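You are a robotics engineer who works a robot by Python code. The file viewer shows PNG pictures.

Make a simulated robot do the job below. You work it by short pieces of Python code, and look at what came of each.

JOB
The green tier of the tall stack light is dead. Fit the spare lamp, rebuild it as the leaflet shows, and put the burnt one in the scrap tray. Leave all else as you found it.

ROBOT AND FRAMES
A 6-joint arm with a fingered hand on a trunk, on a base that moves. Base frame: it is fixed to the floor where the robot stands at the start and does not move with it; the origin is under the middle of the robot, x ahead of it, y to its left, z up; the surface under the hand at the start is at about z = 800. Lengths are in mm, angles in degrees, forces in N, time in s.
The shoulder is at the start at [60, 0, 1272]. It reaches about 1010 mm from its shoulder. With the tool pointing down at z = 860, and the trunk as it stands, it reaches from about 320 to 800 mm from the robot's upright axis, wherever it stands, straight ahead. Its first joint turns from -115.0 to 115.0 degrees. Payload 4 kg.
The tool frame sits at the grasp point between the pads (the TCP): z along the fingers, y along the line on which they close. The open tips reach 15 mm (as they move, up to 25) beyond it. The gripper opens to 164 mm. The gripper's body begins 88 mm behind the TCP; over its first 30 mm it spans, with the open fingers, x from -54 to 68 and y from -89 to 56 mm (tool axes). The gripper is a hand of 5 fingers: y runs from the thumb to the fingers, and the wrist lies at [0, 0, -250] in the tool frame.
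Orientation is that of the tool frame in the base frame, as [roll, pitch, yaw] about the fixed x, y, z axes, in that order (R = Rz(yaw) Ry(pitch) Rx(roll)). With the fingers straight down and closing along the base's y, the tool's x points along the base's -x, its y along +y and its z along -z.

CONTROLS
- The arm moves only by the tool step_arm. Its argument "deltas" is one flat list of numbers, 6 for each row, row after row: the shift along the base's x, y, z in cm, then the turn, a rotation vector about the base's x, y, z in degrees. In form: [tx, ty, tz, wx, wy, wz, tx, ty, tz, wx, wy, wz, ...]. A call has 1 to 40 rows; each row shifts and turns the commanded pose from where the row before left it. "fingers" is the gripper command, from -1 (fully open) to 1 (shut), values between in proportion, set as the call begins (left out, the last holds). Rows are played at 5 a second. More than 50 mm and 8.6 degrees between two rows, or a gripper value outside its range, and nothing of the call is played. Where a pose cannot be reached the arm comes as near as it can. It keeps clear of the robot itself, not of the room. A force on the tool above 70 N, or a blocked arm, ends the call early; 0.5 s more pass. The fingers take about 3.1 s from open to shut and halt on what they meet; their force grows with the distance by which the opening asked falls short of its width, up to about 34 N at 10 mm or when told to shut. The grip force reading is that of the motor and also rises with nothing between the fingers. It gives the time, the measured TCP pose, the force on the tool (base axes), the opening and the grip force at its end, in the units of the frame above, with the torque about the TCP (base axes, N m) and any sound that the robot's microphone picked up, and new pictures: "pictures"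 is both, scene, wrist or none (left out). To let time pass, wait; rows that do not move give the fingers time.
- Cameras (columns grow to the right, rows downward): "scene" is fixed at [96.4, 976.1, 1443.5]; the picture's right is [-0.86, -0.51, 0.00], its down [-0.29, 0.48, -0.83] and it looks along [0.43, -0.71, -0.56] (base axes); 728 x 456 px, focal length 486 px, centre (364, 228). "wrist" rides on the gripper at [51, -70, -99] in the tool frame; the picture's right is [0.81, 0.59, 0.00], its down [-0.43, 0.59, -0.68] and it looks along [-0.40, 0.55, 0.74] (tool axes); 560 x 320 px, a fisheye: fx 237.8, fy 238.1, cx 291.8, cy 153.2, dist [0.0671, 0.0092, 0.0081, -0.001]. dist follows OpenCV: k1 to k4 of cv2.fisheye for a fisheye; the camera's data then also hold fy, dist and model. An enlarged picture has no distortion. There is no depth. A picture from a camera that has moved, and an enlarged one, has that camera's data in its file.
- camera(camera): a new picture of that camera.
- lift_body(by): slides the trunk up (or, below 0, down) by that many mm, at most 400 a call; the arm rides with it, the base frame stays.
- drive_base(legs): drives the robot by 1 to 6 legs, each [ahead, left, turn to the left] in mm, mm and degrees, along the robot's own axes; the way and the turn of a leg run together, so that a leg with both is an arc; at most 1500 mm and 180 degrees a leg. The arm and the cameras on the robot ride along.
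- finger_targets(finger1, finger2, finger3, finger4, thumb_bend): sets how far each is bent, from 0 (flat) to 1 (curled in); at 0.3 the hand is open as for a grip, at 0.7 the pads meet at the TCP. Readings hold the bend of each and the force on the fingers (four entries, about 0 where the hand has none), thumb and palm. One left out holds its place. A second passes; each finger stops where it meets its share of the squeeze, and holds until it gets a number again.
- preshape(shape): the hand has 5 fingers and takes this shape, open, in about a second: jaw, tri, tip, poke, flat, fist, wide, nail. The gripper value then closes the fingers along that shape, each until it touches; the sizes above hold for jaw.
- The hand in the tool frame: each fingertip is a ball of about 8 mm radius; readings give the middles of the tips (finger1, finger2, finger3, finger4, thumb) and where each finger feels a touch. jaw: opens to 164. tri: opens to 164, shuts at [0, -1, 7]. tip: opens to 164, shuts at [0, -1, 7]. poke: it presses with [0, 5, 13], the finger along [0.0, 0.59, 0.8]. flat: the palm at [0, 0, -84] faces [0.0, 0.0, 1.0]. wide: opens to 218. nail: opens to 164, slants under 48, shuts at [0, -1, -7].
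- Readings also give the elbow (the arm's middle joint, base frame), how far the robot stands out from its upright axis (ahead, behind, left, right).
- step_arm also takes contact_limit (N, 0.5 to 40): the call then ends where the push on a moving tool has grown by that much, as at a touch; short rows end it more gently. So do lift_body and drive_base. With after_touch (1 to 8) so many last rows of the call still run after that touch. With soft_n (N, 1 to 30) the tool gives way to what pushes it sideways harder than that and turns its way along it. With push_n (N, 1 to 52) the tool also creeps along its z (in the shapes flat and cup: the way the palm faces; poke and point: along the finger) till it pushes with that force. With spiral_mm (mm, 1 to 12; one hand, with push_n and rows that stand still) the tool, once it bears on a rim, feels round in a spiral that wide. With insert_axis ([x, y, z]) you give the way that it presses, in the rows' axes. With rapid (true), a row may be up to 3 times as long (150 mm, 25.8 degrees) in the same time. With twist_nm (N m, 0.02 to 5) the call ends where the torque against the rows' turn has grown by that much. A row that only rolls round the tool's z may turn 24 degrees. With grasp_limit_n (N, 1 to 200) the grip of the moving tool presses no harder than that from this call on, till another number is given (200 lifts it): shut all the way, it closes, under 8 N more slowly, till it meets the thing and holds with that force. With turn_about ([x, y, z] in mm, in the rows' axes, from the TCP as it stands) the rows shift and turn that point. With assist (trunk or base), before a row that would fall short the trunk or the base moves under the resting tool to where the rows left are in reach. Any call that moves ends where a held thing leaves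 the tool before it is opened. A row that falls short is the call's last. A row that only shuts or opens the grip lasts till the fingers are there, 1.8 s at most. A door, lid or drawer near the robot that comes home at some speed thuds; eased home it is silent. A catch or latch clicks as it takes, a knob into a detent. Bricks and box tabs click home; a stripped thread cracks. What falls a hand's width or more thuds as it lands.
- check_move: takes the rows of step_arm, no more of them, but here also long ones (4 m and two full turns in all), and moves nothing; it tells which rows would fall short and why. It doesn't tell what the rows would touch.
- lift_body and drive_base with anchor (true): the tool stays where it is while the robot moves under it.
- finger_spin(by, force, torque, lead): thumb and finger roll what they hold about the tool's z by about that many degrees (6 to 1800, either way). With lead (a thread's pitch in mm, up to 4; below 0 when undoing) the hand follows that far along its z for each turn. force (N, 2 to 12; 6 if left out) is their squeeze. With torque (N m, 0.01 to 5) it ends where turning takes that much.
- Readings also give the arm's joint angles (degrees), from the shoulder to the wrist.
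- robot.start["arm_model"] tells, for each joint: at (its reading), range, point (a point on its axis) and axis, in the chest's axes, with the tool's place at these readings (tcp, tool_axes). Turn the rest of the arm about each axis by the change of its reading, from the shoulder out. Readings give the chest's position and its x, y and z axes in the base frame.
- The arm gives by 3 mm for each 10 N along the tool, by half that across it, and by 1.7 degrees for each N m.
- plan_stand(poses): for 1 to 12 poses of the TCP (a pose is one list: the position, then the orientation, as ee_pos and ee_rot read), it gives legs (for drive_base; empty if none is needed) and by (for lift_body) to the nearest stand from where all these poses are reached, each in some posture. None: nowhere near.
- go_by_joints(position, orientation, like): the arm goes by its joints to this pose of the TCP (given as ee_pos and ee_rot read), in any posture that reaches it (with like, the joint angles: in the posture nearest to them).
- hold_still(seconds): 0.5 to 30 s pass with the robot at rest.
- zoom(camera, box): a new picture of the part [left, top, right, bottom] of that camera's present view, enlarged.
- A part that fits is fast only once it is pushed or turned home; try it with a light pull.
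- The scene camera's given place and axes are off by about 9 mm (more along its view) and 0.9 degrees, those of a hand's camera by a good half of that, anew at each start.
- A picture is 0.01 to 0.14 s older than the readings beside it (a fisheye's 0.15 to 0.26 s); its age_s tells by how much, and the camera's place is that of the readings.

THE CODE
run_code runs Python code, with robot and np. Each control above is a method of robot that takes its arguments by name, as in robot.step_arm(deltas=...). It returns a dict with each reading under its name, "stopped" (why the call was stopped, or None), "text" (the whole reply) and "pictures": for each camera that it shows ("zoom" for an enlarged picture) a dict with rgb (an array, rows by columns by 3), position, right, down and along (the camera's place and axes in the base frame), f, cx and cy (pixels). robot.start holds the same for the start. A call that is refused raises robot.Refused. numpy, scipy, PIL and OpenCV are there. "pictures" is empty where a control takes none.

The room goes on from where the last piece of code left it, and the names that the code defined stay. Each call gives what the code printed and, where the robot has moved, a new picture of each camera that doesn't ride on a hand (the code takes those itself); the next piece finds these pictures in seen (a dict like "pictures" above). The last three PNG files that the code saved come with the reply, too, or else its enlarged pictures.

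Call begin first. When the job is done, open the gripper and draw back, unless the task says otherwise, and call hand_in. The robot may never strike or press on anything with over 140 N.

Request:
begin()

```text
The code runs in /workdir/runs/start0.
time: 0.0
ee_pos: [517.3, 54.7, 1189.1]
ee_rot: [-179.8, -0.2, -180.0]
wrist_force: [0.2, -0.1, 0.7]
torque: [-0.01, -0.04, 0.0]
gripper_width: 163.8
finger_force: 0.0
shape: jaw
bend: [0.3, 0.3, 0.3, 0.3, 0.3]
finger forces: [0.0, 0.0, 0.0, 0.0, 0.0, 0.0]
fingertips: [[85.5, -27.9, 7.4], [52.8, 73.3, 6.9], [-53.0, 73.7, 7.0], [-85.2, -28.2, 7.9], [-0.4, -90.6, 6.9]]
joint angles: [-6.7, 8.7, 0.0, 112.3, 0.0, 59.1, -83.3]
elbow: [147.7, 12.1, 1614.5]
trunk travel left (down, up): [-800.0, 190.0]
robot x, y, heading: [-1.5, -2.5, -0.2]
stands out: [613.0, 308.0, 308.0, 308.0]
chest position: [0.6, 1.0, 1271.8]
chest axes: [[1.0, 0.0, -0.0011], [0.0, 1.0, -0.001], [0.0011, 0.001, 1.0]]
at 0 s; pictures: scene
```

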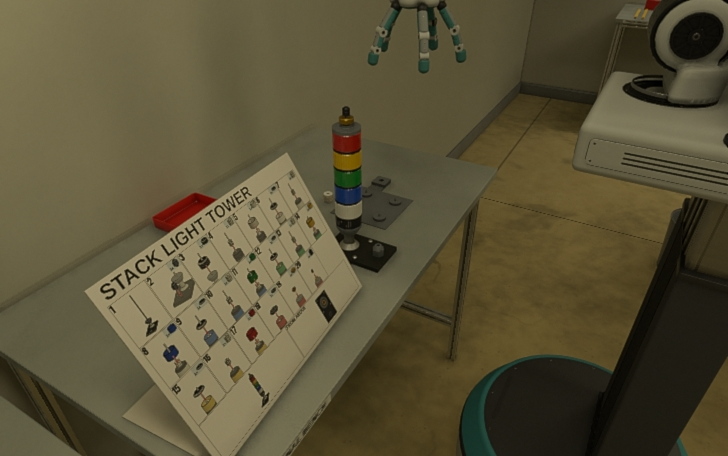

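```python
from PIL import Image
import numpy as np, cv2, json
def save(p,name):
    Image.fromarray(np.asarray(p['rgb']).astype(np.uint8)).save(name)
print(robot.start.keys())
print(robot.start['arm_model'])
r=robot.camera(camera='wrist'); print(r['text']); save(r['pictures']['wrist'],'w0.png')
print({k:v for k,v in r['pictures']['wrist'].items() if k!='rgb'})
r=robot.zoom(camera='scene',box=[80,140,380,456]); save(r['pictures']['zoom'],'z1.png')
print({k:v for k,v in r['pictures']['zoom'].items() if k!='rgb'}, r['pictures']['zoom']['rgb'].shape)
r=robot.zoom(camera='scene',box=[270,90,450,290]); save(r['pictures']['zoom'],'z2.png')
```

```text
dict_keys(['stopped', 'text', 'time', 'ee_pos', 'ee_rot', 'wrist_force', 'torque', 'gripper_width', 'finger_force', 'shape', 'bend', 'finger forces', 'fingertips', 'joint angles', 'elbow', 'trunk travel left (down, up)', 'robot x, y, heading', 'stands out', 'chest position', 'chest axes', 'pictures', 'arm_model'])
{'at': [-6.7, 8.67, 0.0, 112.28, -0.02, 59.06, -83.27], 'range': [[-112.0, 112.0], [-18.0, 155.0], [0.0, 0.0], [2.0, 147.0], [-164.0, 164.0], [-81.0, 81.0], [-172.0, 172.0]], 'point': [[58.7, -1.2, -99.6], [58.6, -1.3, 0.4], [74.4, 0.4, 105.0], [149.3, 9.0, 343.4], [279.4, 24.3, 310.4], [513.7, 52.0, 169.4], [513.8, 52.1, 99.4]], 'axis': [[0.0011, 0.001, -1.0], [-0.1168, 0.9932, 0.0009], [0.0, 0.0, 0.0], [-0.1168, 0.9932, 0.0009], [0.8524, 0.1007, -0.5131], [-0.117, 0.9931, 0.0006], [0.0011, 0.0007, -1.0]], 'slides': [False, False, False, False, False, False, False], 'tcp': [514.0, 52.2, -80.6], 'tool_axes': [[-1.0, 0.0002, -0.0011], [0.0002, 1.0, 0.0007], [0.0011, 0.0007, -1.0]]}
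taken
{'position': array([ 465.9,  -16.1, 1287.5]), 'right': array([-0.8079,  0.5893, -0.    ]), 'down': array([0.4341, 0.5953, 0.6762]), 'along': array([ 0.3985,  0.5463, -0.7367]), 'f': 237.8, 'cx': 291.8, 'cy': 153.2, 'fy': 238.1, 'dist': array([ 0.0671,  0.0092,  0.0081, -0.001 ]), 'model': 'fisheye', 'age_s': 0.196}
{'position': array([  96.4,  976.1, 1443.5]), 'right': array([-0.8577, -0.5141,  0.    ]), 'down': array([-0.2888,  0.4817, -0.8274]), 'along': array([ 0.4254, -0.7097, -0.5616]), 'f': 700.5, 'cx': 525.3, 'cy': 127.0, 'age_s': 0.046} (456, 728, 3)
at 0 s; pictures: w0.png, z1.png, z2.png
```

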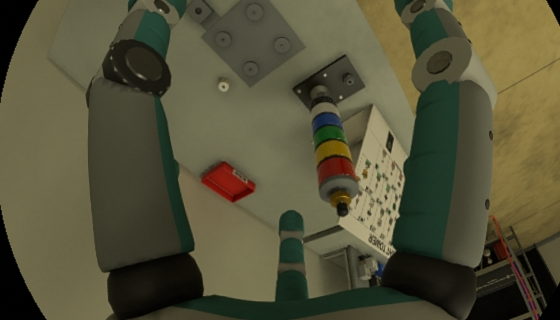

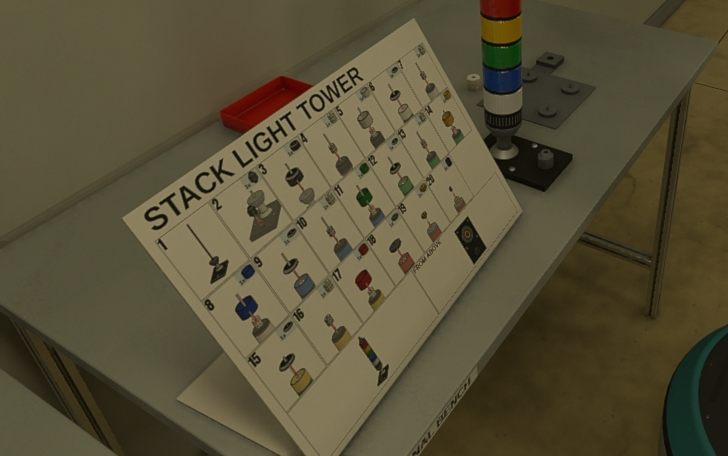

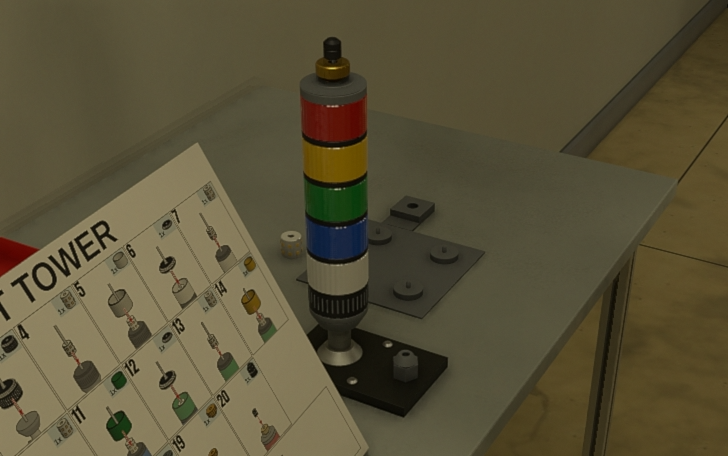

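```python
S=robot.start['pictures']['scene']
def zoom(cam,box):
    return robot.zoom(camera=cam,box=[float(b) for b in box])['pictures']['zoom']
# mosaic at 6x
K=6
mos=np.zeros((456*K,728*K,3),np.uint8)
def mosaic(cam,x0,y0,x1,y1,K=6):
    W,H=728//K,456//K
    out=np.zeros(((y1-y0)*K,(x1-x0)*K,3),np.uint8)
    for yy in range(y0,y1,H-4):
        for xx in range(x0,x1,W-4):
            xa=min(xx,728-W); ya=min(yy,456-H)
            z=zoom(cam,[xa,ya,xa+W,ya+H])
            s=z['f']/S['f']
            # zoom px -> mosaic px
            a=K/s
            M=np.array([[a,0,(S['cx']-x0)*K-a*z['cx']],[0,a,(S['cy']-y0)*K-a*z['cy']]])
            w=cv2.warpAffine(z['rgb'],M,(out.shape[1],out.shape[0]))
            m=cv2.warpAffine(np.ones(z['rgb'].shape[:2],np.float32),M,(out.shape[1],out.shape[0]))>0.999
            out[m]=w[m]
    return out
mo=mosaic('scene',80,140,370,456)
src=np.float32([[85,290],[288,152],[363,287],[222,470]]); src=(src-[80,140])*6
dst=np.float32([[0,0],[1800,0],[1800,1250],[0,1250]])
H=cv2.getPerspectiveTransform(src.astype(np.float32),dst)
leaf=cv2.warpPerspective(mo,H,(1800,1250),flags=cv2.INTER_CUBIC)
leafb=np.clip(leaf*1.6,0,255).astype(np.uint8)
Image.fromarray(leafb).save('leaf.png')
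Image.fromarray(leafb[130:950,0:1000]).save('leafL.png')
Image.fromarray(leafb[130:1250,800:1800]).save('leafR.png')
```

```text
at 0 s; pictures: leaf.png, leafL.png, leafR.png
```

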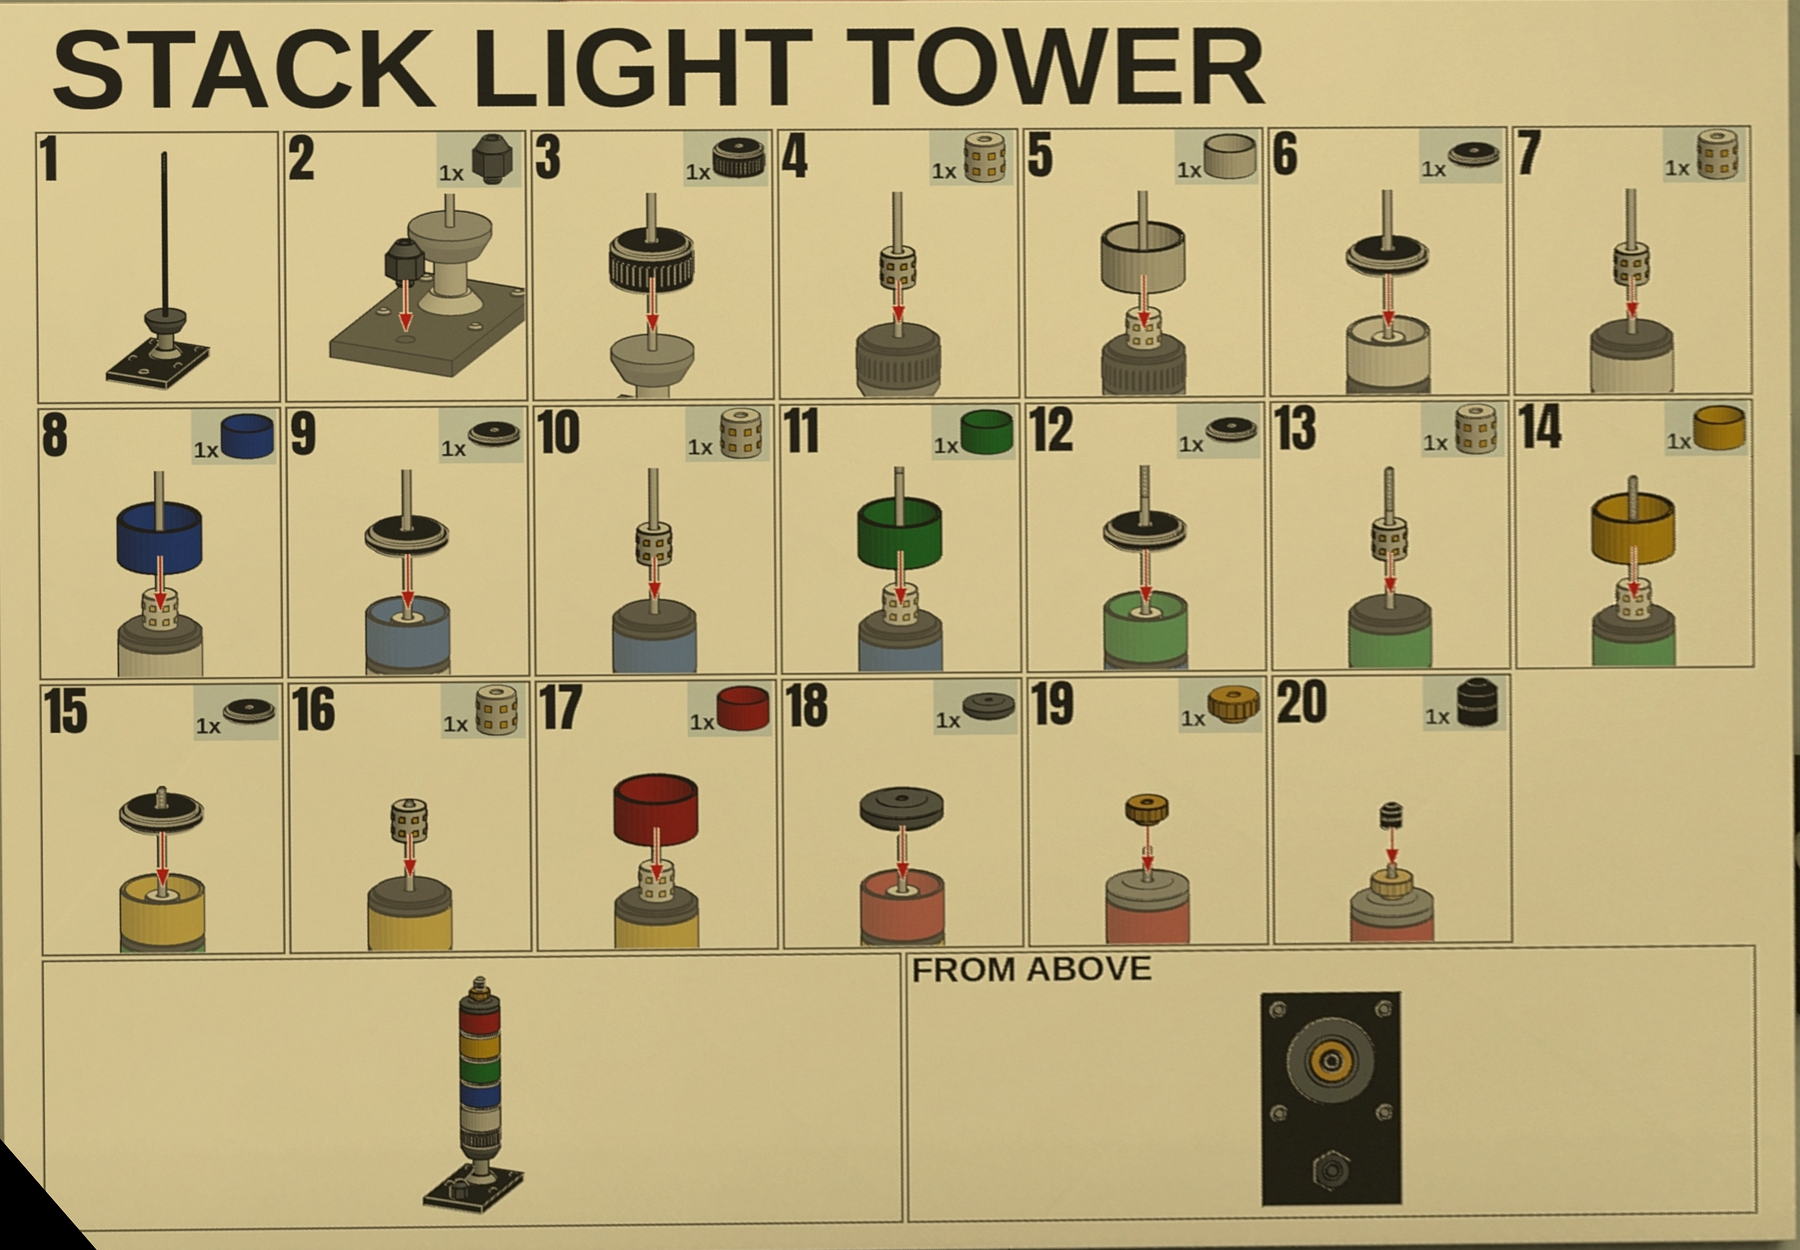

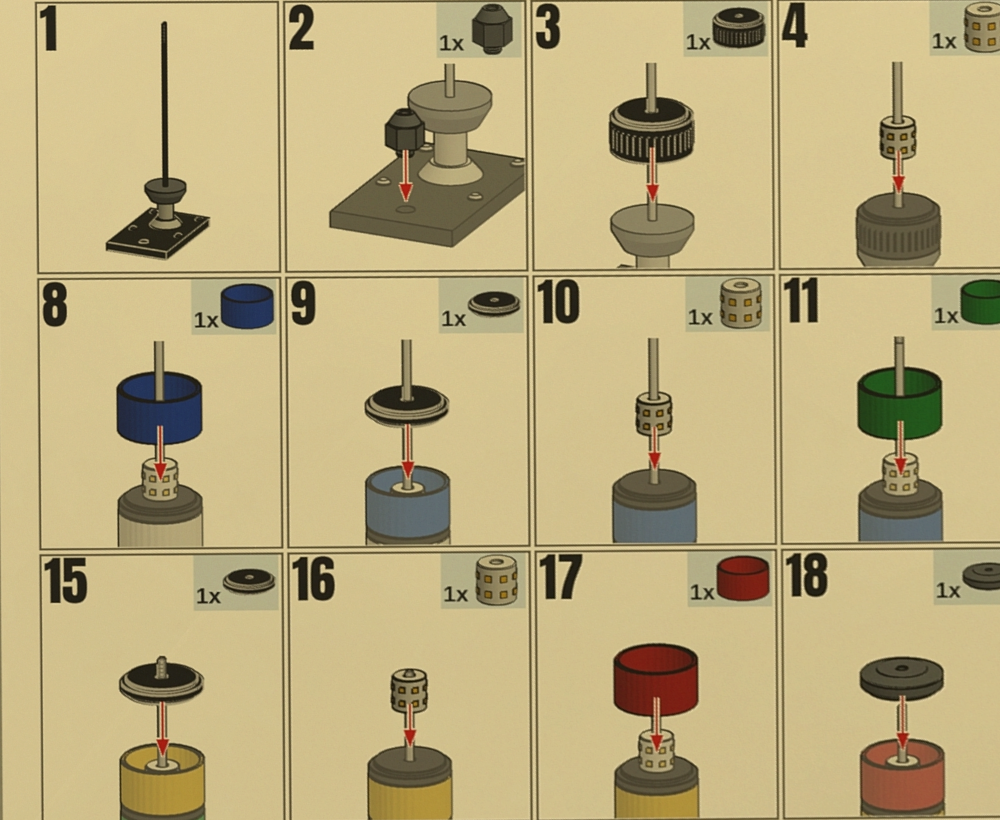

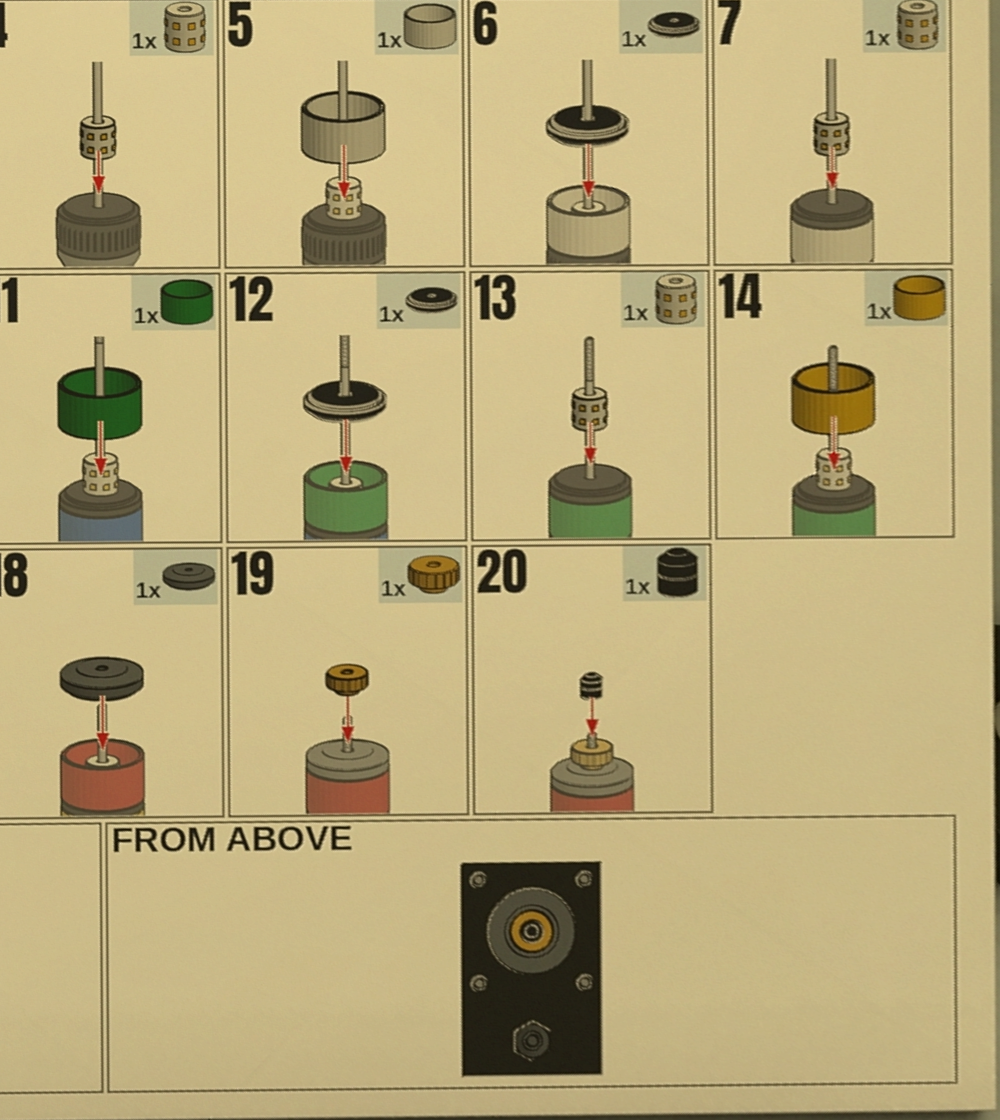

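```python
def bright(a,g=1.6): return np.clip(a.astype(np.float32)*g,0,255).astype(np.uint8)
def sv(a,name,g=1.6):
    if isinstance(a,dict): a=a['rgb']
    Image.fromarray(bright(a,g)).save(name)
m1=mosaic('scene',300,95,430,280); sv(m1,'a.png',1.9)
z=zoom('wrist',[170,0,400,130]); sv(z,'b.png'); print({k:v for k,v in z.items() if k!='rgb'},z['rgb'].shape)
z=zoom('wrist',[280,130,400,230]); sv(z,'c.png')
```

```text
{'position': array([ 465.9,  -16.1, 1287.5]), 'right': array([-0.8079,  0.5893, -0.    ]), 'down': array([0.4341, 0.5953, 0.6762]), 'along': array([ 0.3985,  0.5463, -0.7367]), 'f': 479.8, 'cx': 298.8, 'cy': 491.1, 'age_s': 0.196} (560, 560, 3)
at 0 s; pictures: a.png, b.png, c.png
```

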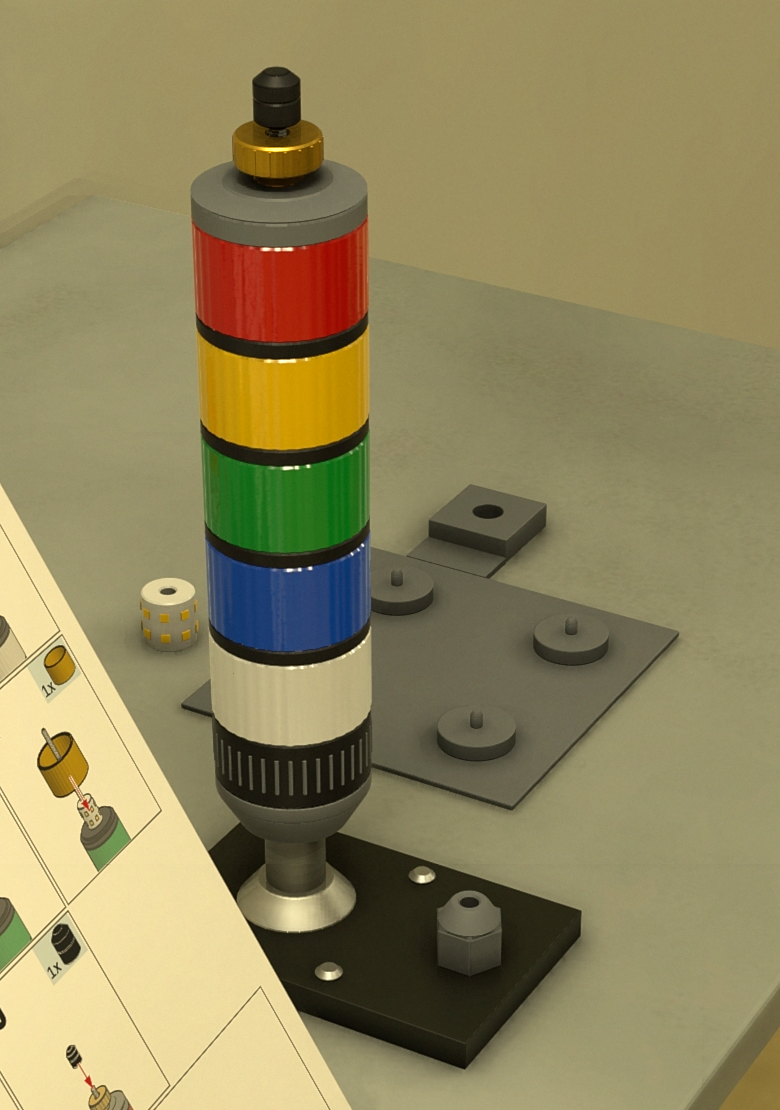

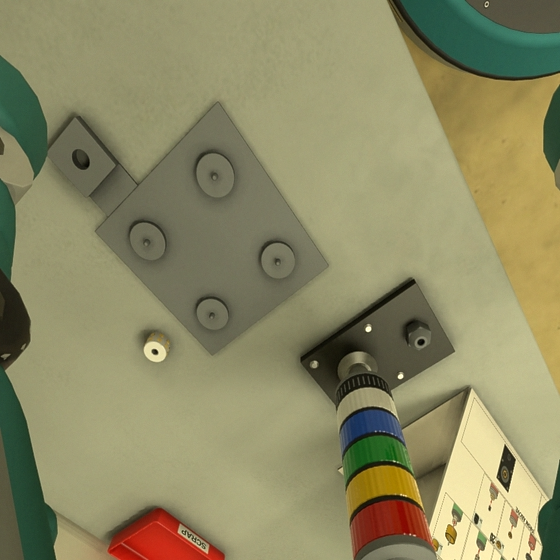

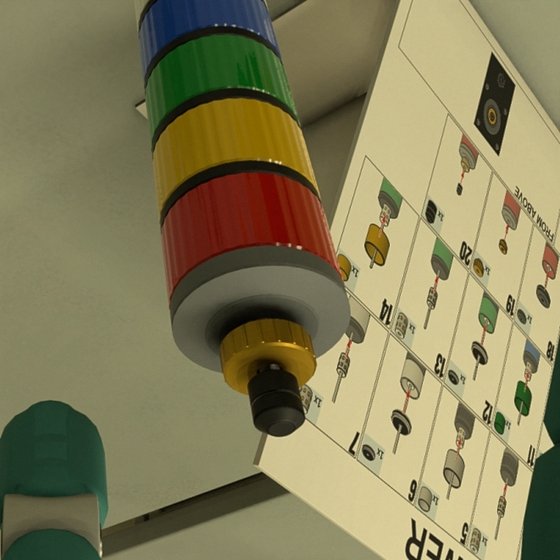

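```python
from scipy.spatial.transform import Rotation as Rot
from scipy.optimize import least_squares
def ray(p,u,v):
    if p.get('model')=='fisheye':
        K=np.array([[p['f'],0,p['cx']],[0,p['fy'],p['cy']],[0,0,1]])
        x,y=cv2.fisheye.undistortPoints(np.array([[[u,v]]],float),K,np.array(p['dist']))[0,0]
    else:
        x=(u-p['cx'])/p['f']; y=(v-p['cy'])/p['f']
    d=np.array(p['along'])+x*np.array(p['right'])+y*np.array(p['down'])
    return np.array(p['position'],float),d/np.linalg.norm(d)
def proj(p,X):
    d=np.atleast_2d(np.array(X,float))-p['position']
    x=d@p['right'];y=d@p['down'];z=d@p['along']
    if p.get('model')=='fisheye':
        r=np.hypot(x,y); th=np.arctan2(r,z); k=p['dist']
        td=th*(1+k[0]*th**2+k[1]*th**4+k[2]*th**6+k[3]*th**8)
        o=np.c_[p['cx']+p['f']*td*x/r,p['cy']+p['fy']*td*y/r]
    else: o=np.c_[p['cx']+p['f']*x/z,p['cy']+p['f']*y/z]
    return o[0] if np.ndim(X)==1 else o
def tri(rays):
    A=np.zeros((3,3));b=np.zeros(3)
    for o,d in rays:
        M=np.eye(3)-np.outer(d,d);A+=M;b+=M@o
    X=np.linalg.solve(A,b)
    return X,[float(np.linalg.norm(np.cross(X-o,d))) for o,d in rays]
def onz(p,u,v,z):
    o,d=ray(p,u,v); return o+d*(z-o[2])/d[2]
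np.set_printoptions(precision=2,suppress=True,linewidth=160)
zb=zoom('wrist',[170,0,400,130]); zc=zoom('wrist',[280,130,400,230])
def ms(u,v): return ray(S,300+u/6,95+v/6)
for n,a,(p,b) in [('captop',(276,73),(zc,(281,421))),('spare',(168,591),(zb,(155,351))),('hole',(488,511),(zb,(81,158))),('peg1',(572,620),(zb,(214,177))),('peg2',(476,712),(zb,(278,261))),('peg3',(397,572),(zb,(146,242))),('gland',(469,902),(zb,(421,342))),('matc',(679,633),(zb,(218,101))),('matc2',(513,807),(zb,(329,265))),('matc3',(182,706),(zb,(214,354)))]:
    print(n,*tri([ms(*a),ray(p,*b)]))
W0=robot.camera(camera='wrist')['pictures']['wrist']
print('tray',onz(W0,229,181,810), onz(S,187,211,810))
for u,v in [(85,290),(288,152)]: print(ray(S,u,v))
print(onz(S,363,287,800),onz(S,497,170,800),onz(S,124,416,800))
```

```text
captop [ 571.65  241.82 1118.33] [4.90321363071316, 4.903213630713271]
spare [734.59  85.96 807.91] [4.392250689874152, 4.3922506898740155]
hole [660.94 -69.46 795.51] [5.702394434172021, 5.702394434171876]
peg1 [576.89   7.25 802.39] [5.405744307982348, 5.405744307982518]
peg2 [574.79  93.64 802.82] [6.144186775101218, 6.144186775101186]
peg3 [664.44   7.74 799.79] [5.3886401832246325, 5.388640183224687]
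gland [498.92 235.85 825.19] [5.111051445377625, 5.1110514453775675]
matc [541.87 -28.45 788.77] [5.859075097917767, 5.859075097917914]
matc2 [538.53 128.81 789.74] [5.403944471689746, 5.403944471689839]
matc3 [695.91 132.36 786.72] [5.027696827162553, 5.027696827162499]
tray [952.55 317.46 810.  ] [986.31 334.85 810.  ]
(array([  96.4,  976.1, 1443.5]), array([ 0.76, -0.3 , -0.58]))
(array([  96.4,  976.1, 1443.5]), array([ 0.59, -0.69, -0.42]))
[477.43 344.31 800.  ] [ 409.2  -286.66  800.  ] [634.52 779.81 800.  ]
at 0 s; pictures: 028_zoom.png, 029_zoom.png
```

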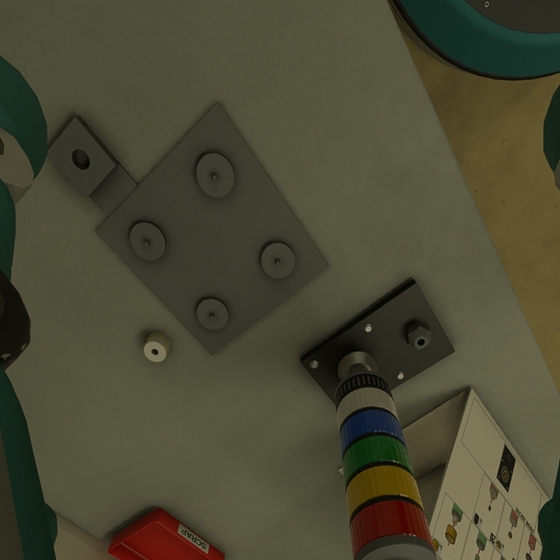

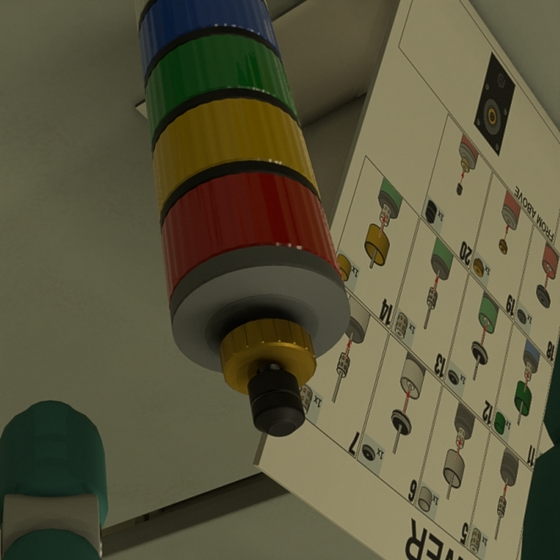

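```python
import time
R0=np.diag([-1.,1,-1])
def Ry(psi): return Rot.from_euler('z',psi,degrees=True).as_matrix()@R0
def RR(r): return Rot.from_euler('xyz',r['ee_rot'],degrees=True).as_matrix()
last=robot.start
def brief(r):
    print('t',r['time'],'pos',r['ee_pos'],'rot',r['ee_rot'],'F',r['wrist_force'],'T',r['torque'],'w',r['gripper_width'],'ff',r['finger forces'],'stop',r['stopped'])
def rows_to(p0,Ra,p1,Rb,step=30,astep=7):
    d=np.array(p1,float)-np.array(p0,float); w=Rot.from_matrix(Rb@Ra.T).as_rotvec(degrees=True)
    n=int(max(1,np.ceil(np.linalg.norm(d)/step),np.ceil(np.linalg.norm(w)/astep)))
    return [list(np.r_[d/10/n,w/n])]*n
def flat(rows): return [float(x) for r in rows for x in r]
def chk(p,R):
    rows=rows_to(last['ee_pos'],RR(last),p,R,step=1000,astep=60)
    print(p,robot.check_move(deltas=flat(rows))['text'])
for p,y in [([572,242,1200],0),([572,242,1250],0),([572,242,1020],0),([735,86,810],0),([660,-70,810],0),([577,7,810],0),([520,-150,810],0),([517,55,1189],90),([517,55,1189],-80),([970,325,850],0)]:
    chk(p,Ry(y))
```

```text
[572, 242, 1200] every row is in reach
fingertips at the last pose, as now bent (base frame): [[485.0, 213.0, 1194.0], [517.0, 314.0, 1194.0], [623.0, 314.0, 1195.0], [655.0, 213.0, 1195.0], [570.0, 151.0, 1194.0]]
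[572, 242, 1250] every row is in reach
fingertips at the last pose, as now bent (base frame): [[485.0, 213.0, 1244.0], [517.0, 314.0, 1244.0], [623.0, 314.0, 1245.0], [655.0, 213.0, 1245.0], [570.0, 151.0, 1244.0]]
[572, 242, 1020] every row is in reach
fingertips at the last pose, as now bent (base frame): [[485.0, 213.0, 1014.0], [517.0, 314.0, 1014.0], [623.0, 314.0, 1015.0], [655.0, 213.0, 1015.0], [570.0, 151.0, 1014.0]]
[735, 86, 810] every row is in reach
fingertips at the last pose, as now bent (base frame): [[648.0, 57.0, 804.0], [680.0, 158.0, 804.0], [786.0, 158.0, 805.0], [818.0, 57.0, 805.0], [733.0, -5.0, 804.0]]
[660, -70, 810] every row is in reach
fingertips at the last pose, as now bent (base frame): [[573.0, -99.0, 804.0], [605.0, 2.0, 804.0], [711.0, 2.0, 805.0], [743.0, -99.0, 805.0], [658.0, -161.0, 804.0]]
[577, 7, 810] every row is in reach
fingertips at the last pose, as now bent (base frame): [[490.0, -22.0, 804.0], [522.0, 79.0, 804.0], [628.0, 79.0, 805.0], [660.0, -22.0, 805.0], [575.0, -84.0, 804.0]]
[520, -150, 810] every row is in reach
fingertips at the last pose, as now bent (base frame): [[433.0, -179.0, 804.0], [465.0, -78.0, 804.0], [571.0, -78.0, 805.0], [603.0, -179.0, 805.0], [518.0, -241.0, 804.0]]
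[517, 55, 1189] every row is in reach
fingertips at the last pose, as now bent (base frame): [[543.0, -31.0, 1183.0], [442.0, 1.0, 1183.0], [442.0, 107.0, 1184.0], [543.0, 139.0, 1184.0], [605.0, 54.0, 1183.0]]
[517, 55, 1189] every row is in reach
fingertips at the last pose, as now bent (base frame): [[473.0, 132.0, 1183.0], [578.0, 118.0, 1183.0], [596.0, 14.0, 1184.0], [502.0, -35.0, 1184.0], [426.0, 38.0, 1183.0]]
[970, 325, 850] would fall short: row 1 (row 1: joint 5 at its end (1 is at the shoulder); short by 247.0 mm and 0.0 degrees; no clear posture reaches the last pose from here; it does with the base 300.0 mm ahead and 0.0 to the left and the trunk moved by -150.0; with assist the robot looks for a place from which the rows are in reach)
fingertips at the last pose, as now bent (base frame): [[883.0, 296.0, 844.0], [915.0, 397.0, 844.0], [1021.0, 397.0, 845.0], [1053.0, 296.0, 845.0], [968.0, 234.0, 844.0]]
at 0 s; pictures: scene
```

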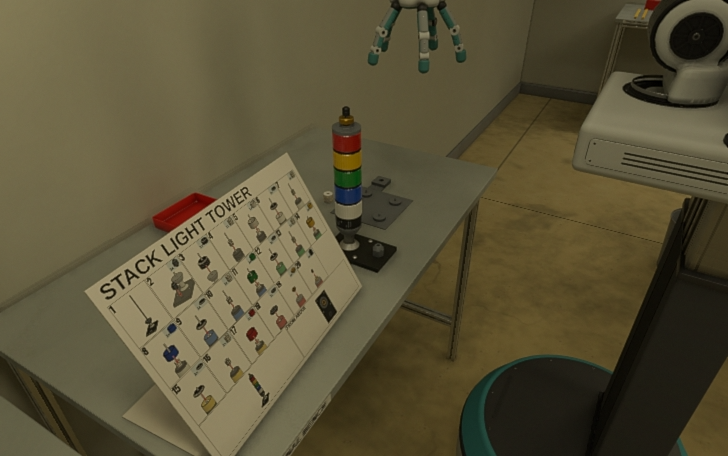

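```python
cmdp=np.array([517.3,54.7,1189.1]); cmdR=RR(last)
def upd(r):
    global last
    last=r; return r
def sync():
    global cmdp,cmdR
    cmdp=np.array(last['ee_pos'],float); cmdR=RR(last)
def go(p=None,yaw=None,R=None,step=30,astep=7,hold=0,quiet=False,**kw):
    global cmdp,cmdR
    p=cmdp.copy() if p is None else np.array(p,float)
    if R is None: R=cmdR if yaw is None else Ry(yaw)
    rows=rows_to(cmdp,cmdR,p,R,step,astep)+[[0]*6]*hold
    while rows:
        r=upd(robot.step_arm(deltas=flat(rows[:40]),**kw)); rows=rows[40:]
        if r['stopped']: break
    if r['stopped']: sync()
    else: cmdp=p;cmdR=R
    if not quiet or r['stopped']: brief(r)
    return r
def wait(s=0.5): return upd(robot.hold_still(seconds=s))
def wcam(): return robot.camera(camera='wrist')['pictures']['wrist']
def zoomat(cam,P,X,rad):
    X=np.array(X,float)
    c=proj(P,X); d=np.linalg.norm(X-P['position'])
    h=max(P['f']*rad/d,8)
    Hh,Ww=P['rgb'].shape[:2]
    if not(0<c[0]<Ww and 0<c[1]<Hh): return None
    box=[max(c[0]-h,0),max(c[1]-h,0),min(c[0]+h,Ww),min(c[1]+h,Hh)]
    z=zoom(cam,box); z['tcp']=np.array(last['ee_pos'],float); z['R']=RR(last); z['cam']=cam
    return z
feat={'peg1':(577,7,805),'peg2':(575,94,805),'peg3':(664,8,805),'peg4':(662,95,805),'hole':(661,-69,800),'spare':(735,86,805),'gland':(499,236,825),'top':(572,242,1105)}
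views=[]
def grab():
    wait(0.6)
    P=wcam(); P['tcp']=np.array(last['ee_pos'],float); P['R']=RR(last); P['cam']='wrist'
    v={'P':P,'z':{}}
    for k,X in feat.items():
        try: z=zoomat('wrist',P,X,45)
        except Exception as e: z=None; print(k,e)
        if z is not None: v['z'][k]=z
    views.append(v); return v
def montage(ims,cols=3,size=None):
    ims=[i['rgb'] if isinstance(i,dict) else i for i in ims]
    if size: ims=[cv2.resize(i,(size,int(size*i.shape[0]/i.shape[1])),interpolation=cv2.INTER_AREA) for i in ims]
    h=max(i.shape[0] for i in ims);w=max(i.shape[1] for i in ims)
    rows=(len(ims)+cols-1)//cols
    o=np.zeros((h*rows,w*cols,3),np.uint8)
    for n,i in enumerate(ims): o[n//cols*h:n//cols*h+i.shape[0],n%cols*w:n%cols*w+i.shape[1]]=i
    return o
t0=time.time()
grab()
go([540,150,1200],0); grab()
go([560,-20,1180],0); 
go([560,-20,950],0); grab()
print(time.time()-t0)
sv(montage([v['P'] for v in views],2),'a.png')
sv(montage(list(views[-1]['z'].values()),4,400),'b.png')
```

```text
t 2.6 pos [539.5, 149.4, 1201.0] rot [179.7, 0.0, 179.9] F [-1.1, -0.6, -1.5] T [0.01, 0.01, 0.04] w 163.8 ff [0.1, 0.1, 0.1, 0.1, 0.0, 0.0] stop None
t 4.9 pos [557.5, -21.9, 1180.6] rot [179.8, 0.1, 180.0] F [0.0, -0.1, -1.0] T [0.01, -0.01, -0.03] w 163.8 ff [0.1, 0.0, 0.0, 0.0, 0.1, 0.0] stop None
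t 7.0 pos [558.5, -22.1, 951.0] rot [179.8, 0.1, 179.9] F [0.1, -1.4, -0.3] T [-0.03, 0.02, -0.01] w 163.8 ff [0.0, 0.1, 0.0, 0.0, 0.0, 0.0] stop None
43.67917275428772
at 8 s; pictures: scene, a.png, b.png
```

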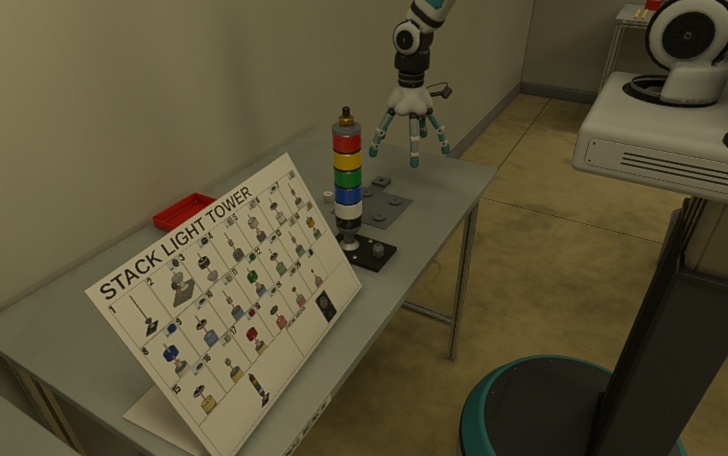

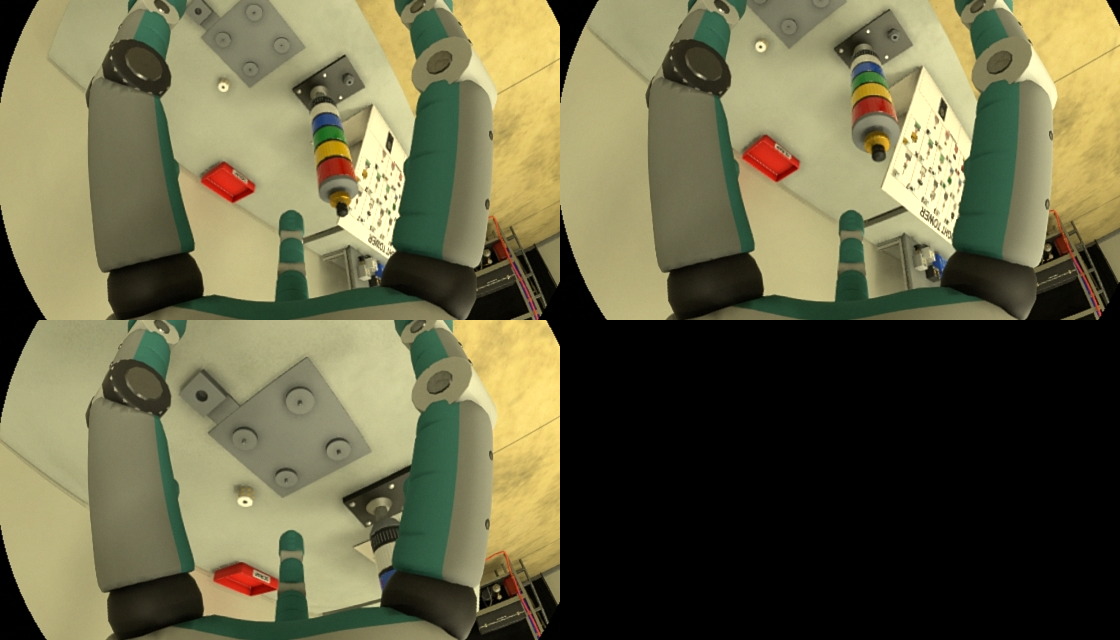

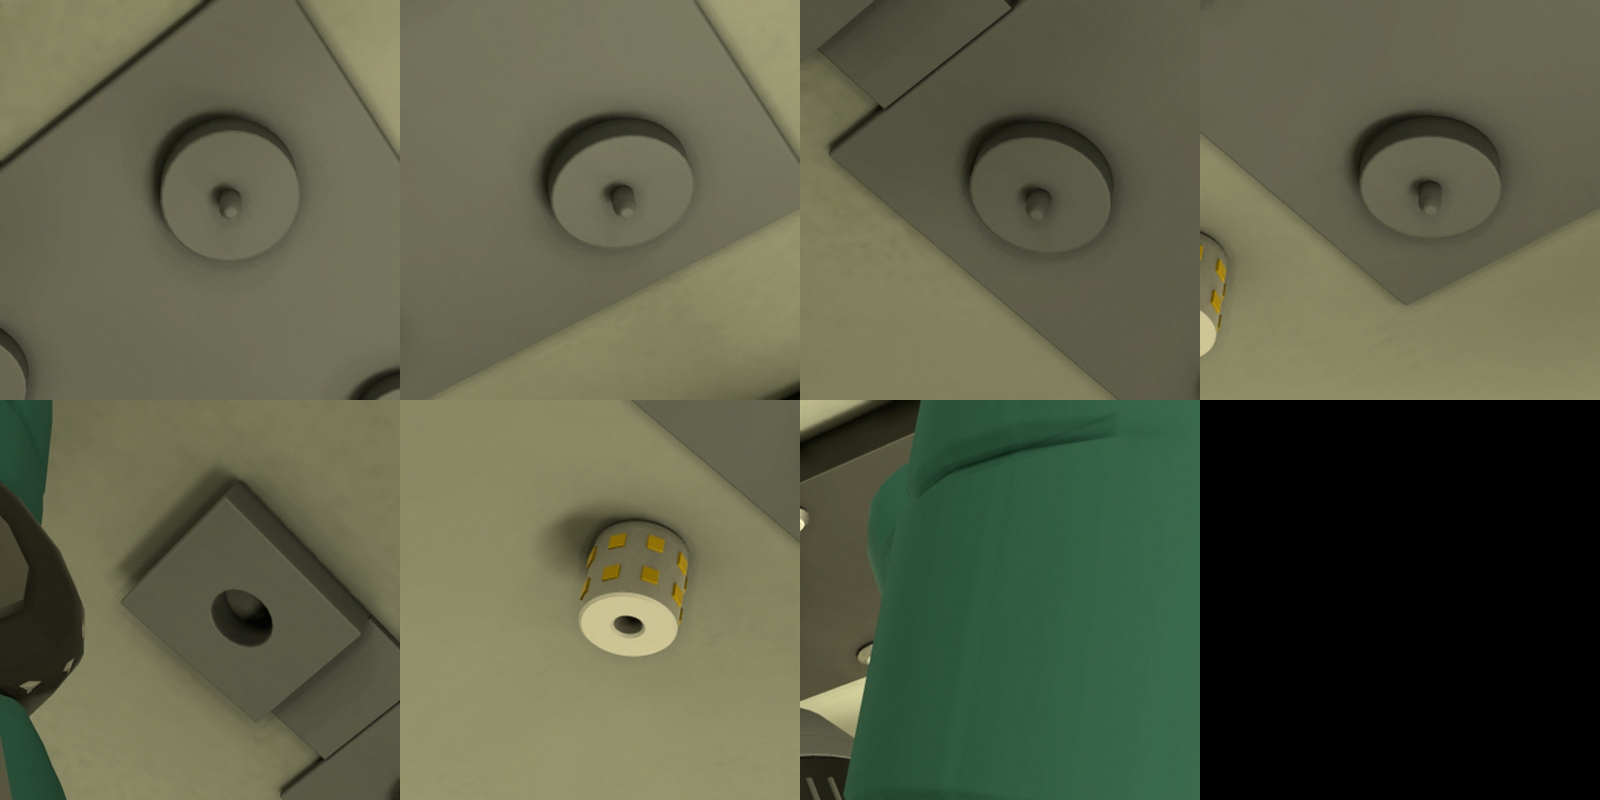

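```python
brief(last)
print(views[-1]['P']['position']-views[-1]['P']['tcp'], views[-1]['P']['R'].T@(views[-1]['P']['position']-views[-1]['P']['tcp']))
for p,y in [([620,40,900],0),([600,40,950],-70),([690,20,950],80),([660,40,960],150)]:
    go(p,y); grab(); brief(last); print(last['joint angles'])
sv(montage([v['P'] for v in views[3:]],2),'a.png')
```

```text
t 7.6 pos [558.4, -22.0, 951.3] rot [179.9, 0.1, 179.9] F [0.4, 0.6, -0.1] T [0.0, 0.0, 0.01] w 163.8 ff [0.1, 0.1, 0.0, 0.0, 0.0, 0.0] stop None
[-50.6 -69.9  99.1] [ 50.3  -69.81 -99.31]
t 8.8 pos [619.2, 39.7, 900.1] rot [179.9, 0.0, 179.9] F [-0.2, 0.7, 0.7] T [0.02, 0.0, -0.01] w 163.8 ff [0.0, 0.0, 0.1, 0.0, 0.0, 0.1] stop None
t 9.4 pos [619.0, 39.3, 900.4] rot [179.9, 0.1, 179.9] F [0.2, -0.1, 0.2] T [0.03, -0.02, -0.02] w 163.8 ff [0.1, 0.0, 0.0, 0.1, 0.1, 0.1] stop None
[-3.9, 50.7, 0.0, 95.2, 0.1, 33.8, -86.2]
t 11.9 pos [598.4, 38.7, 950.3] rot [-180.0, 0.3, 109.8] F [-0.4, 0.2, -0.5] T [-0.01, -0.02, 0.01] w 163.8 ff [0.0, 0.0, 0.0, 0.1, 0.1, 0.1] stop None
t 12.5 pos [598.4, 38.6, 950.0] rot [-179.9, 0.3, 109.9] F [-0.2, 0.2, 0.3] T [0.01, 0.0, 0.0] w 163.8 ff [0.0, 0.1, 0.0, 0.0, 0.0, 0.0] stop None
[-4.1, 42.6, 0.0, 101.3, -0.4, 36.0, -15.5]
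t 17.3 pos [688.3, 18.9, 950.9] rot [179.7, 0.0, -99.8] F [-0.2, 0.0, 0.5] T [0.01, 0.01, -0.02] w 163.8 ff [0.0, 0.0, 0.0, 0.1, 0.0, 0.1] stop None
t 17.9 pos [688.1, 19.1, 951.0] rot [179.9, 0.0, -100.0] F [0.1, 0.1, -0.1] T [-0.03, -0.03, 0.0] w 163.8 ff [0.0, 0.0, 0.0, 0.1, 0.0, 0.0] stop None
[-1.6, 53.4, 0.0, 79.9, 0.2, 46.7, -168.6]
t 18.5 pos [686.4, 23.2, 950.7] rot [179.9, -1.1, -94.4] F [0.3, 0.3, -0.7] T [0.0, -0.01, 0.0] w 163.8 ff [0.0, 0.0, 0.1, 0.1, 0.1, 0.1] stop None
t 19.1 pos [686.0, 22.8, 951.1] rot [179.9, -1.1, -94.5] F [-0.7, -0.1, -0.2] T [-0.02, 0.03, -0.02] w 163.8 ff [0.1, 0.0, 0.1, 0.1, 0.0, 0.0] stop None
[-2.4, 53.0, 0.0, 80.6, -1.5, 46.5, -172.0]
at 19 s; pictures: scene, a.png
```

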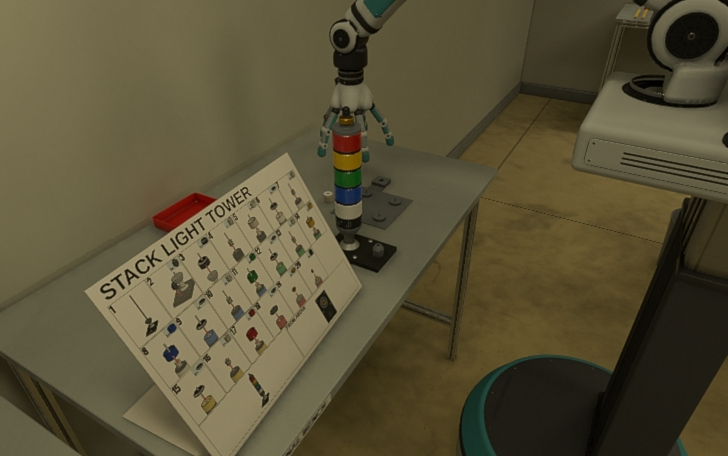

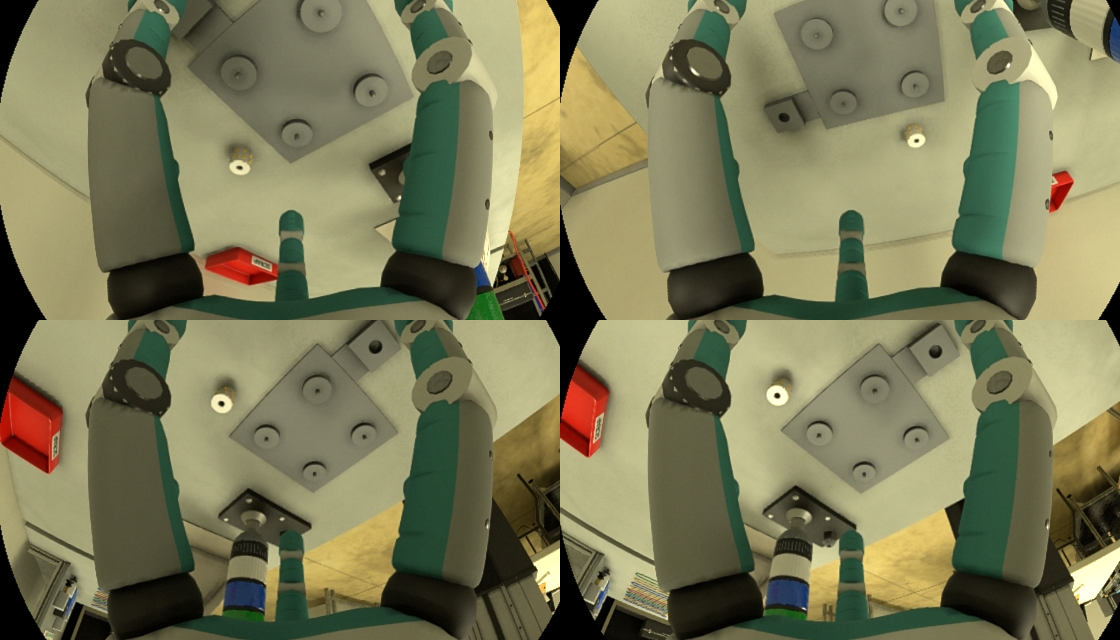

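```python
print(last['text'])
sync()
r=go([680,20,955],70); print(r['text'])
```

```text
time: 19.1
ee_pos: [686.0, 22.8, 951.1]
ee_rot: [179.9, -1.1, -94.5]
wrist_force: [-0.7, -0.1, -0.2]
mean force: [0.08, -0.02, -0.49]
torque: [-0.02, 0.03, -0.02]
gripper_width: 163.8
finger_force: 0.1
shape: jaw
bend: [0.3, 0.3, 0.3, 0.3, 0.3]
finger forces: [0.1, 0.0, 0.1, 0.1, 0.0, 0.0]
fingertips: [[85.5, -27.7, 7.2], [52.8, 73.3, 6.9], [-53.0, 73.7, 7.0], [-85.2, -28.2, 7.9], [-0.4, -90.6, 6.9]]
joint angles: [-2.4, 53.0, 0.0, 80.6, -1.5, 46.5, -172.0]
elbow: [364.6, 13.5, 1453.1]
trunk travel left (down, up): [-800.0, 190.0]
robot x, y, heading: [-1.5, -2.5, -0.2]
stands out: [785.0, 308.0, 308.0, 308.0]
chest position: [3.9, 1.5, 1272.8]
chest axes: [[1.0, 0.0, -0.0022], [0.0, 1.0, -0.001], [0.0022, 0.001, 1.0]]
t 20.2 pos [679.7, 19.8, 955.5] rot [-179.9, 0.3, -110.1] F [-0.1, 0.6, 0.0] T [0.01, 0.06, -0.02] w 163.8 ff [0.0, 0.0, 0.0, 0.0, 0.0, 0.1] stop None
time: 20.2
ee_pos: [679.7, 19.8, 955.5]
ee_rot: [-179.9, 0.3, -110.1]
wrist_force: [-0.1, 0.6, 0.0]
torque: [0.01, 0.06, -0.02]
gripper_width: 163.8
finger_force: 0.1
shape: jaw
bend: [0.3, 0.3, 0.3, 0.3, 0.3]
finger forces: [0.0, 0.0, 0.0, 0.0, 0.0, 0.1]
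fingertips: [[85.5, -27.7, 7.2], [52.8, 73.3, 6.9], [-53.0, 73.7, 7.0], [-85.2, -28.2, 7.9], [-0.4, -90.6, 6.9]]
joint angles: [-1.7, 51.5, 0.0, 82.8, 0.2, 45.4, -158.5]
elbow: [361.3, 7.4, 1463.1]
joints allow a turn about the tool's z of: [330.0, -10.0]
trunk travel left (down, up): [-800.0, 190.0]
robot x, y, heading: [-1.5, -2.5, -0.2]
stands out: [776.0, 308.0, 308.0, 308.0]
chest position: [3.8, 1.5, 1272.8]
chest axes: [[1.0, 0.0, -0.0021], [0.0, 1.0, -0.001], [0.0021, 0.001, 1.0]]
at 20 s; pictures: scene
```

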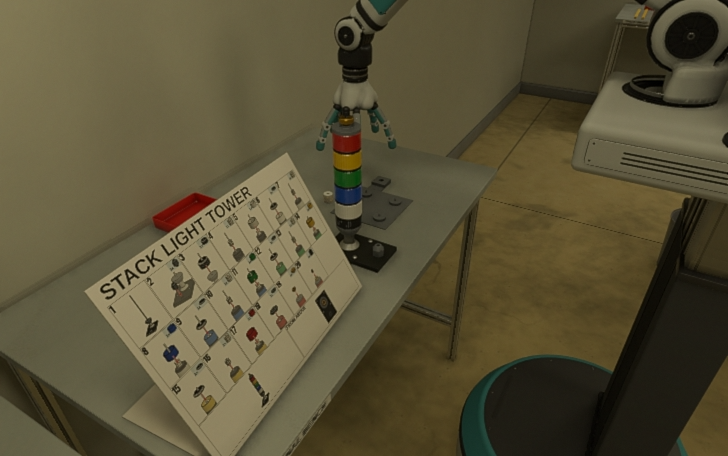

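```python
go([640,30,960],-30); 
go([620,50,950],-130); grab(); brief(last)
go([650,40,930],-200); grab(); brief(last); print(last['joint angles'])
go([640,30,1100],-120)
go([600,100,1200],-100)
go([560,262,1175],-100); grab(); brief(last)
go([575,240,1175],60); grab(); brief(last)
go([572,242,1175],0); grab(); brief(last)
sv(montage([v['P'] for v in views[7:]],2),'a.png')
sv(montage([v['z']['top'] for v in views if 'top' in v['z']],3),'b.png')
```

```text
t 23.5 pos [639.2, 30.8, 960.1] rot [-179.8, 0.3, 149.8] F [0.0, -0.1, 0.7] T [0.0, -0.01, 0.03] w 163.8 ff [0.0, 0.0, 0.1, 0.1, 0.1, 0.1] stop None
t 26.9 pos [619.6, 49.9, 949.9] rot [180.0, 0.2, 50.0] F [0.1, 0.2, 0.6] T [0.0, -0.03, -0.02] w 163.8 ff [0.0, 0.1, 0.0, 0.1, 0.0, 0.1] stop None
t 27.5 pos [619.7, 49.9, 949.9] rot [-179.8, 0.3, 50.2] F [0.7, 1.0, 0.6] T [-0.01, -0.01, -0.02] w 163.8 ff [0.1, 0.1, 0.0, 0.1, 0.1, 0.0] stop None
t 29.9 pos [649.4, 39.4, 929.7] rot [-179.9, 0.6, -20.2] F [0.3, -0.1, 0.8] T [0.02, 0.04, -0.03] w 163.8 ff [0.1, 0.0, 0.0, 0.0, 0.1, 0.1] stop None
t 30.5 pos [649.0, 39.6, 929.6] rot [-180.0, 0.4, -20.0] F [0.3, 0.2, -0.2] T [0.01, 0.02, -0.03] w 163.8 ff [0.0, 0.0, 0.0, 0.0, 0.1, 0.0] stop None
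[-3.6, 51.0, 0.0, 88.7, 0.5, 40.7, 113.2]
t 33.4 pos [639.9, 29.3, 1099.1] rot [-179.8, 0.0, 60.4] F [0.6, 0.1, -0.5] T [-0.04, 0.01, -0.02] w 163.8 ff [0.0, 0.0, 0.0, 0.0, 0.0, 0.0] stop None
t 34.8 pos [599.6, 100.7, 1198.6] rot [-180.0, 0.3, 79.8] F [0.4, 0.8, -0.5] T [0.0, -0.02, 0.0] w 163.8 ff [0.1, 0.1, 0.0, 0.1, 0.0, 0.0] stop None
t 36.4 pos [559.5, 263.7, 1174.2] rot [179.9, 0.4, 79.7] F [0.0, 0.0, 0.0] T [-0.01, 0.0, -0.02] w 163.8 ff [0.1, 0.0, 0.1, 0.0, 0.0, 0.0] stop None
t 37.0 pos [559.6, 263.2, 1174.4] rot [180.0, 0.3, 79.8] F [-0.4, -0.2, -1.0] T [0.02, 0.01, -0.03] w 163.8 ff [0.0, 0.0, 0.1, 0.0, 0.0, 0.1] stop None
t 41.9 pos [575.2, 239.6, 1174.5] rot [-179.8, 0.0, -119.8] F [-0.3, -0.3, 0.7] T [0.01, 0.01, 0.01] w 163.8 ff [0.0, 0.1, 0.0, 0.0, 0.0, 0.0] stop None
t 42.5 pos [575.3, 239.1, 1174.3] rot [-179.7, 0.2, -119.9] F [0.5, 0.0, -0.4] T [0.04, -0.02, 0.03] w 163.8 ff [0.0, 0.0, 0.0, 0.0, 0.1, 0.0] stop None
t 44.9 pos [573.7, 241.1, 1174.3] rot [-179.8, 0.0, -179.7] F [-0.1, 0.9, 0.5] T [-0.01, -0.03, 0.01] w 163.8 ff [0.0, 0.0, 0.1, 0.1, 0.0, 0.0] stop None
t 45.5 pos [573.8, 240.8, 1174.3] rot [-179.8, 0.0, -179.6] F [0.1, 0.2, 0.2] T [0.01, 0.04, -0.02] w 163.8 ff [0.0, 0.0, 0.1, 0.0, 0.0, 0.0] stop None
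at 46 s; pictures: scene, a.png, b.png
```

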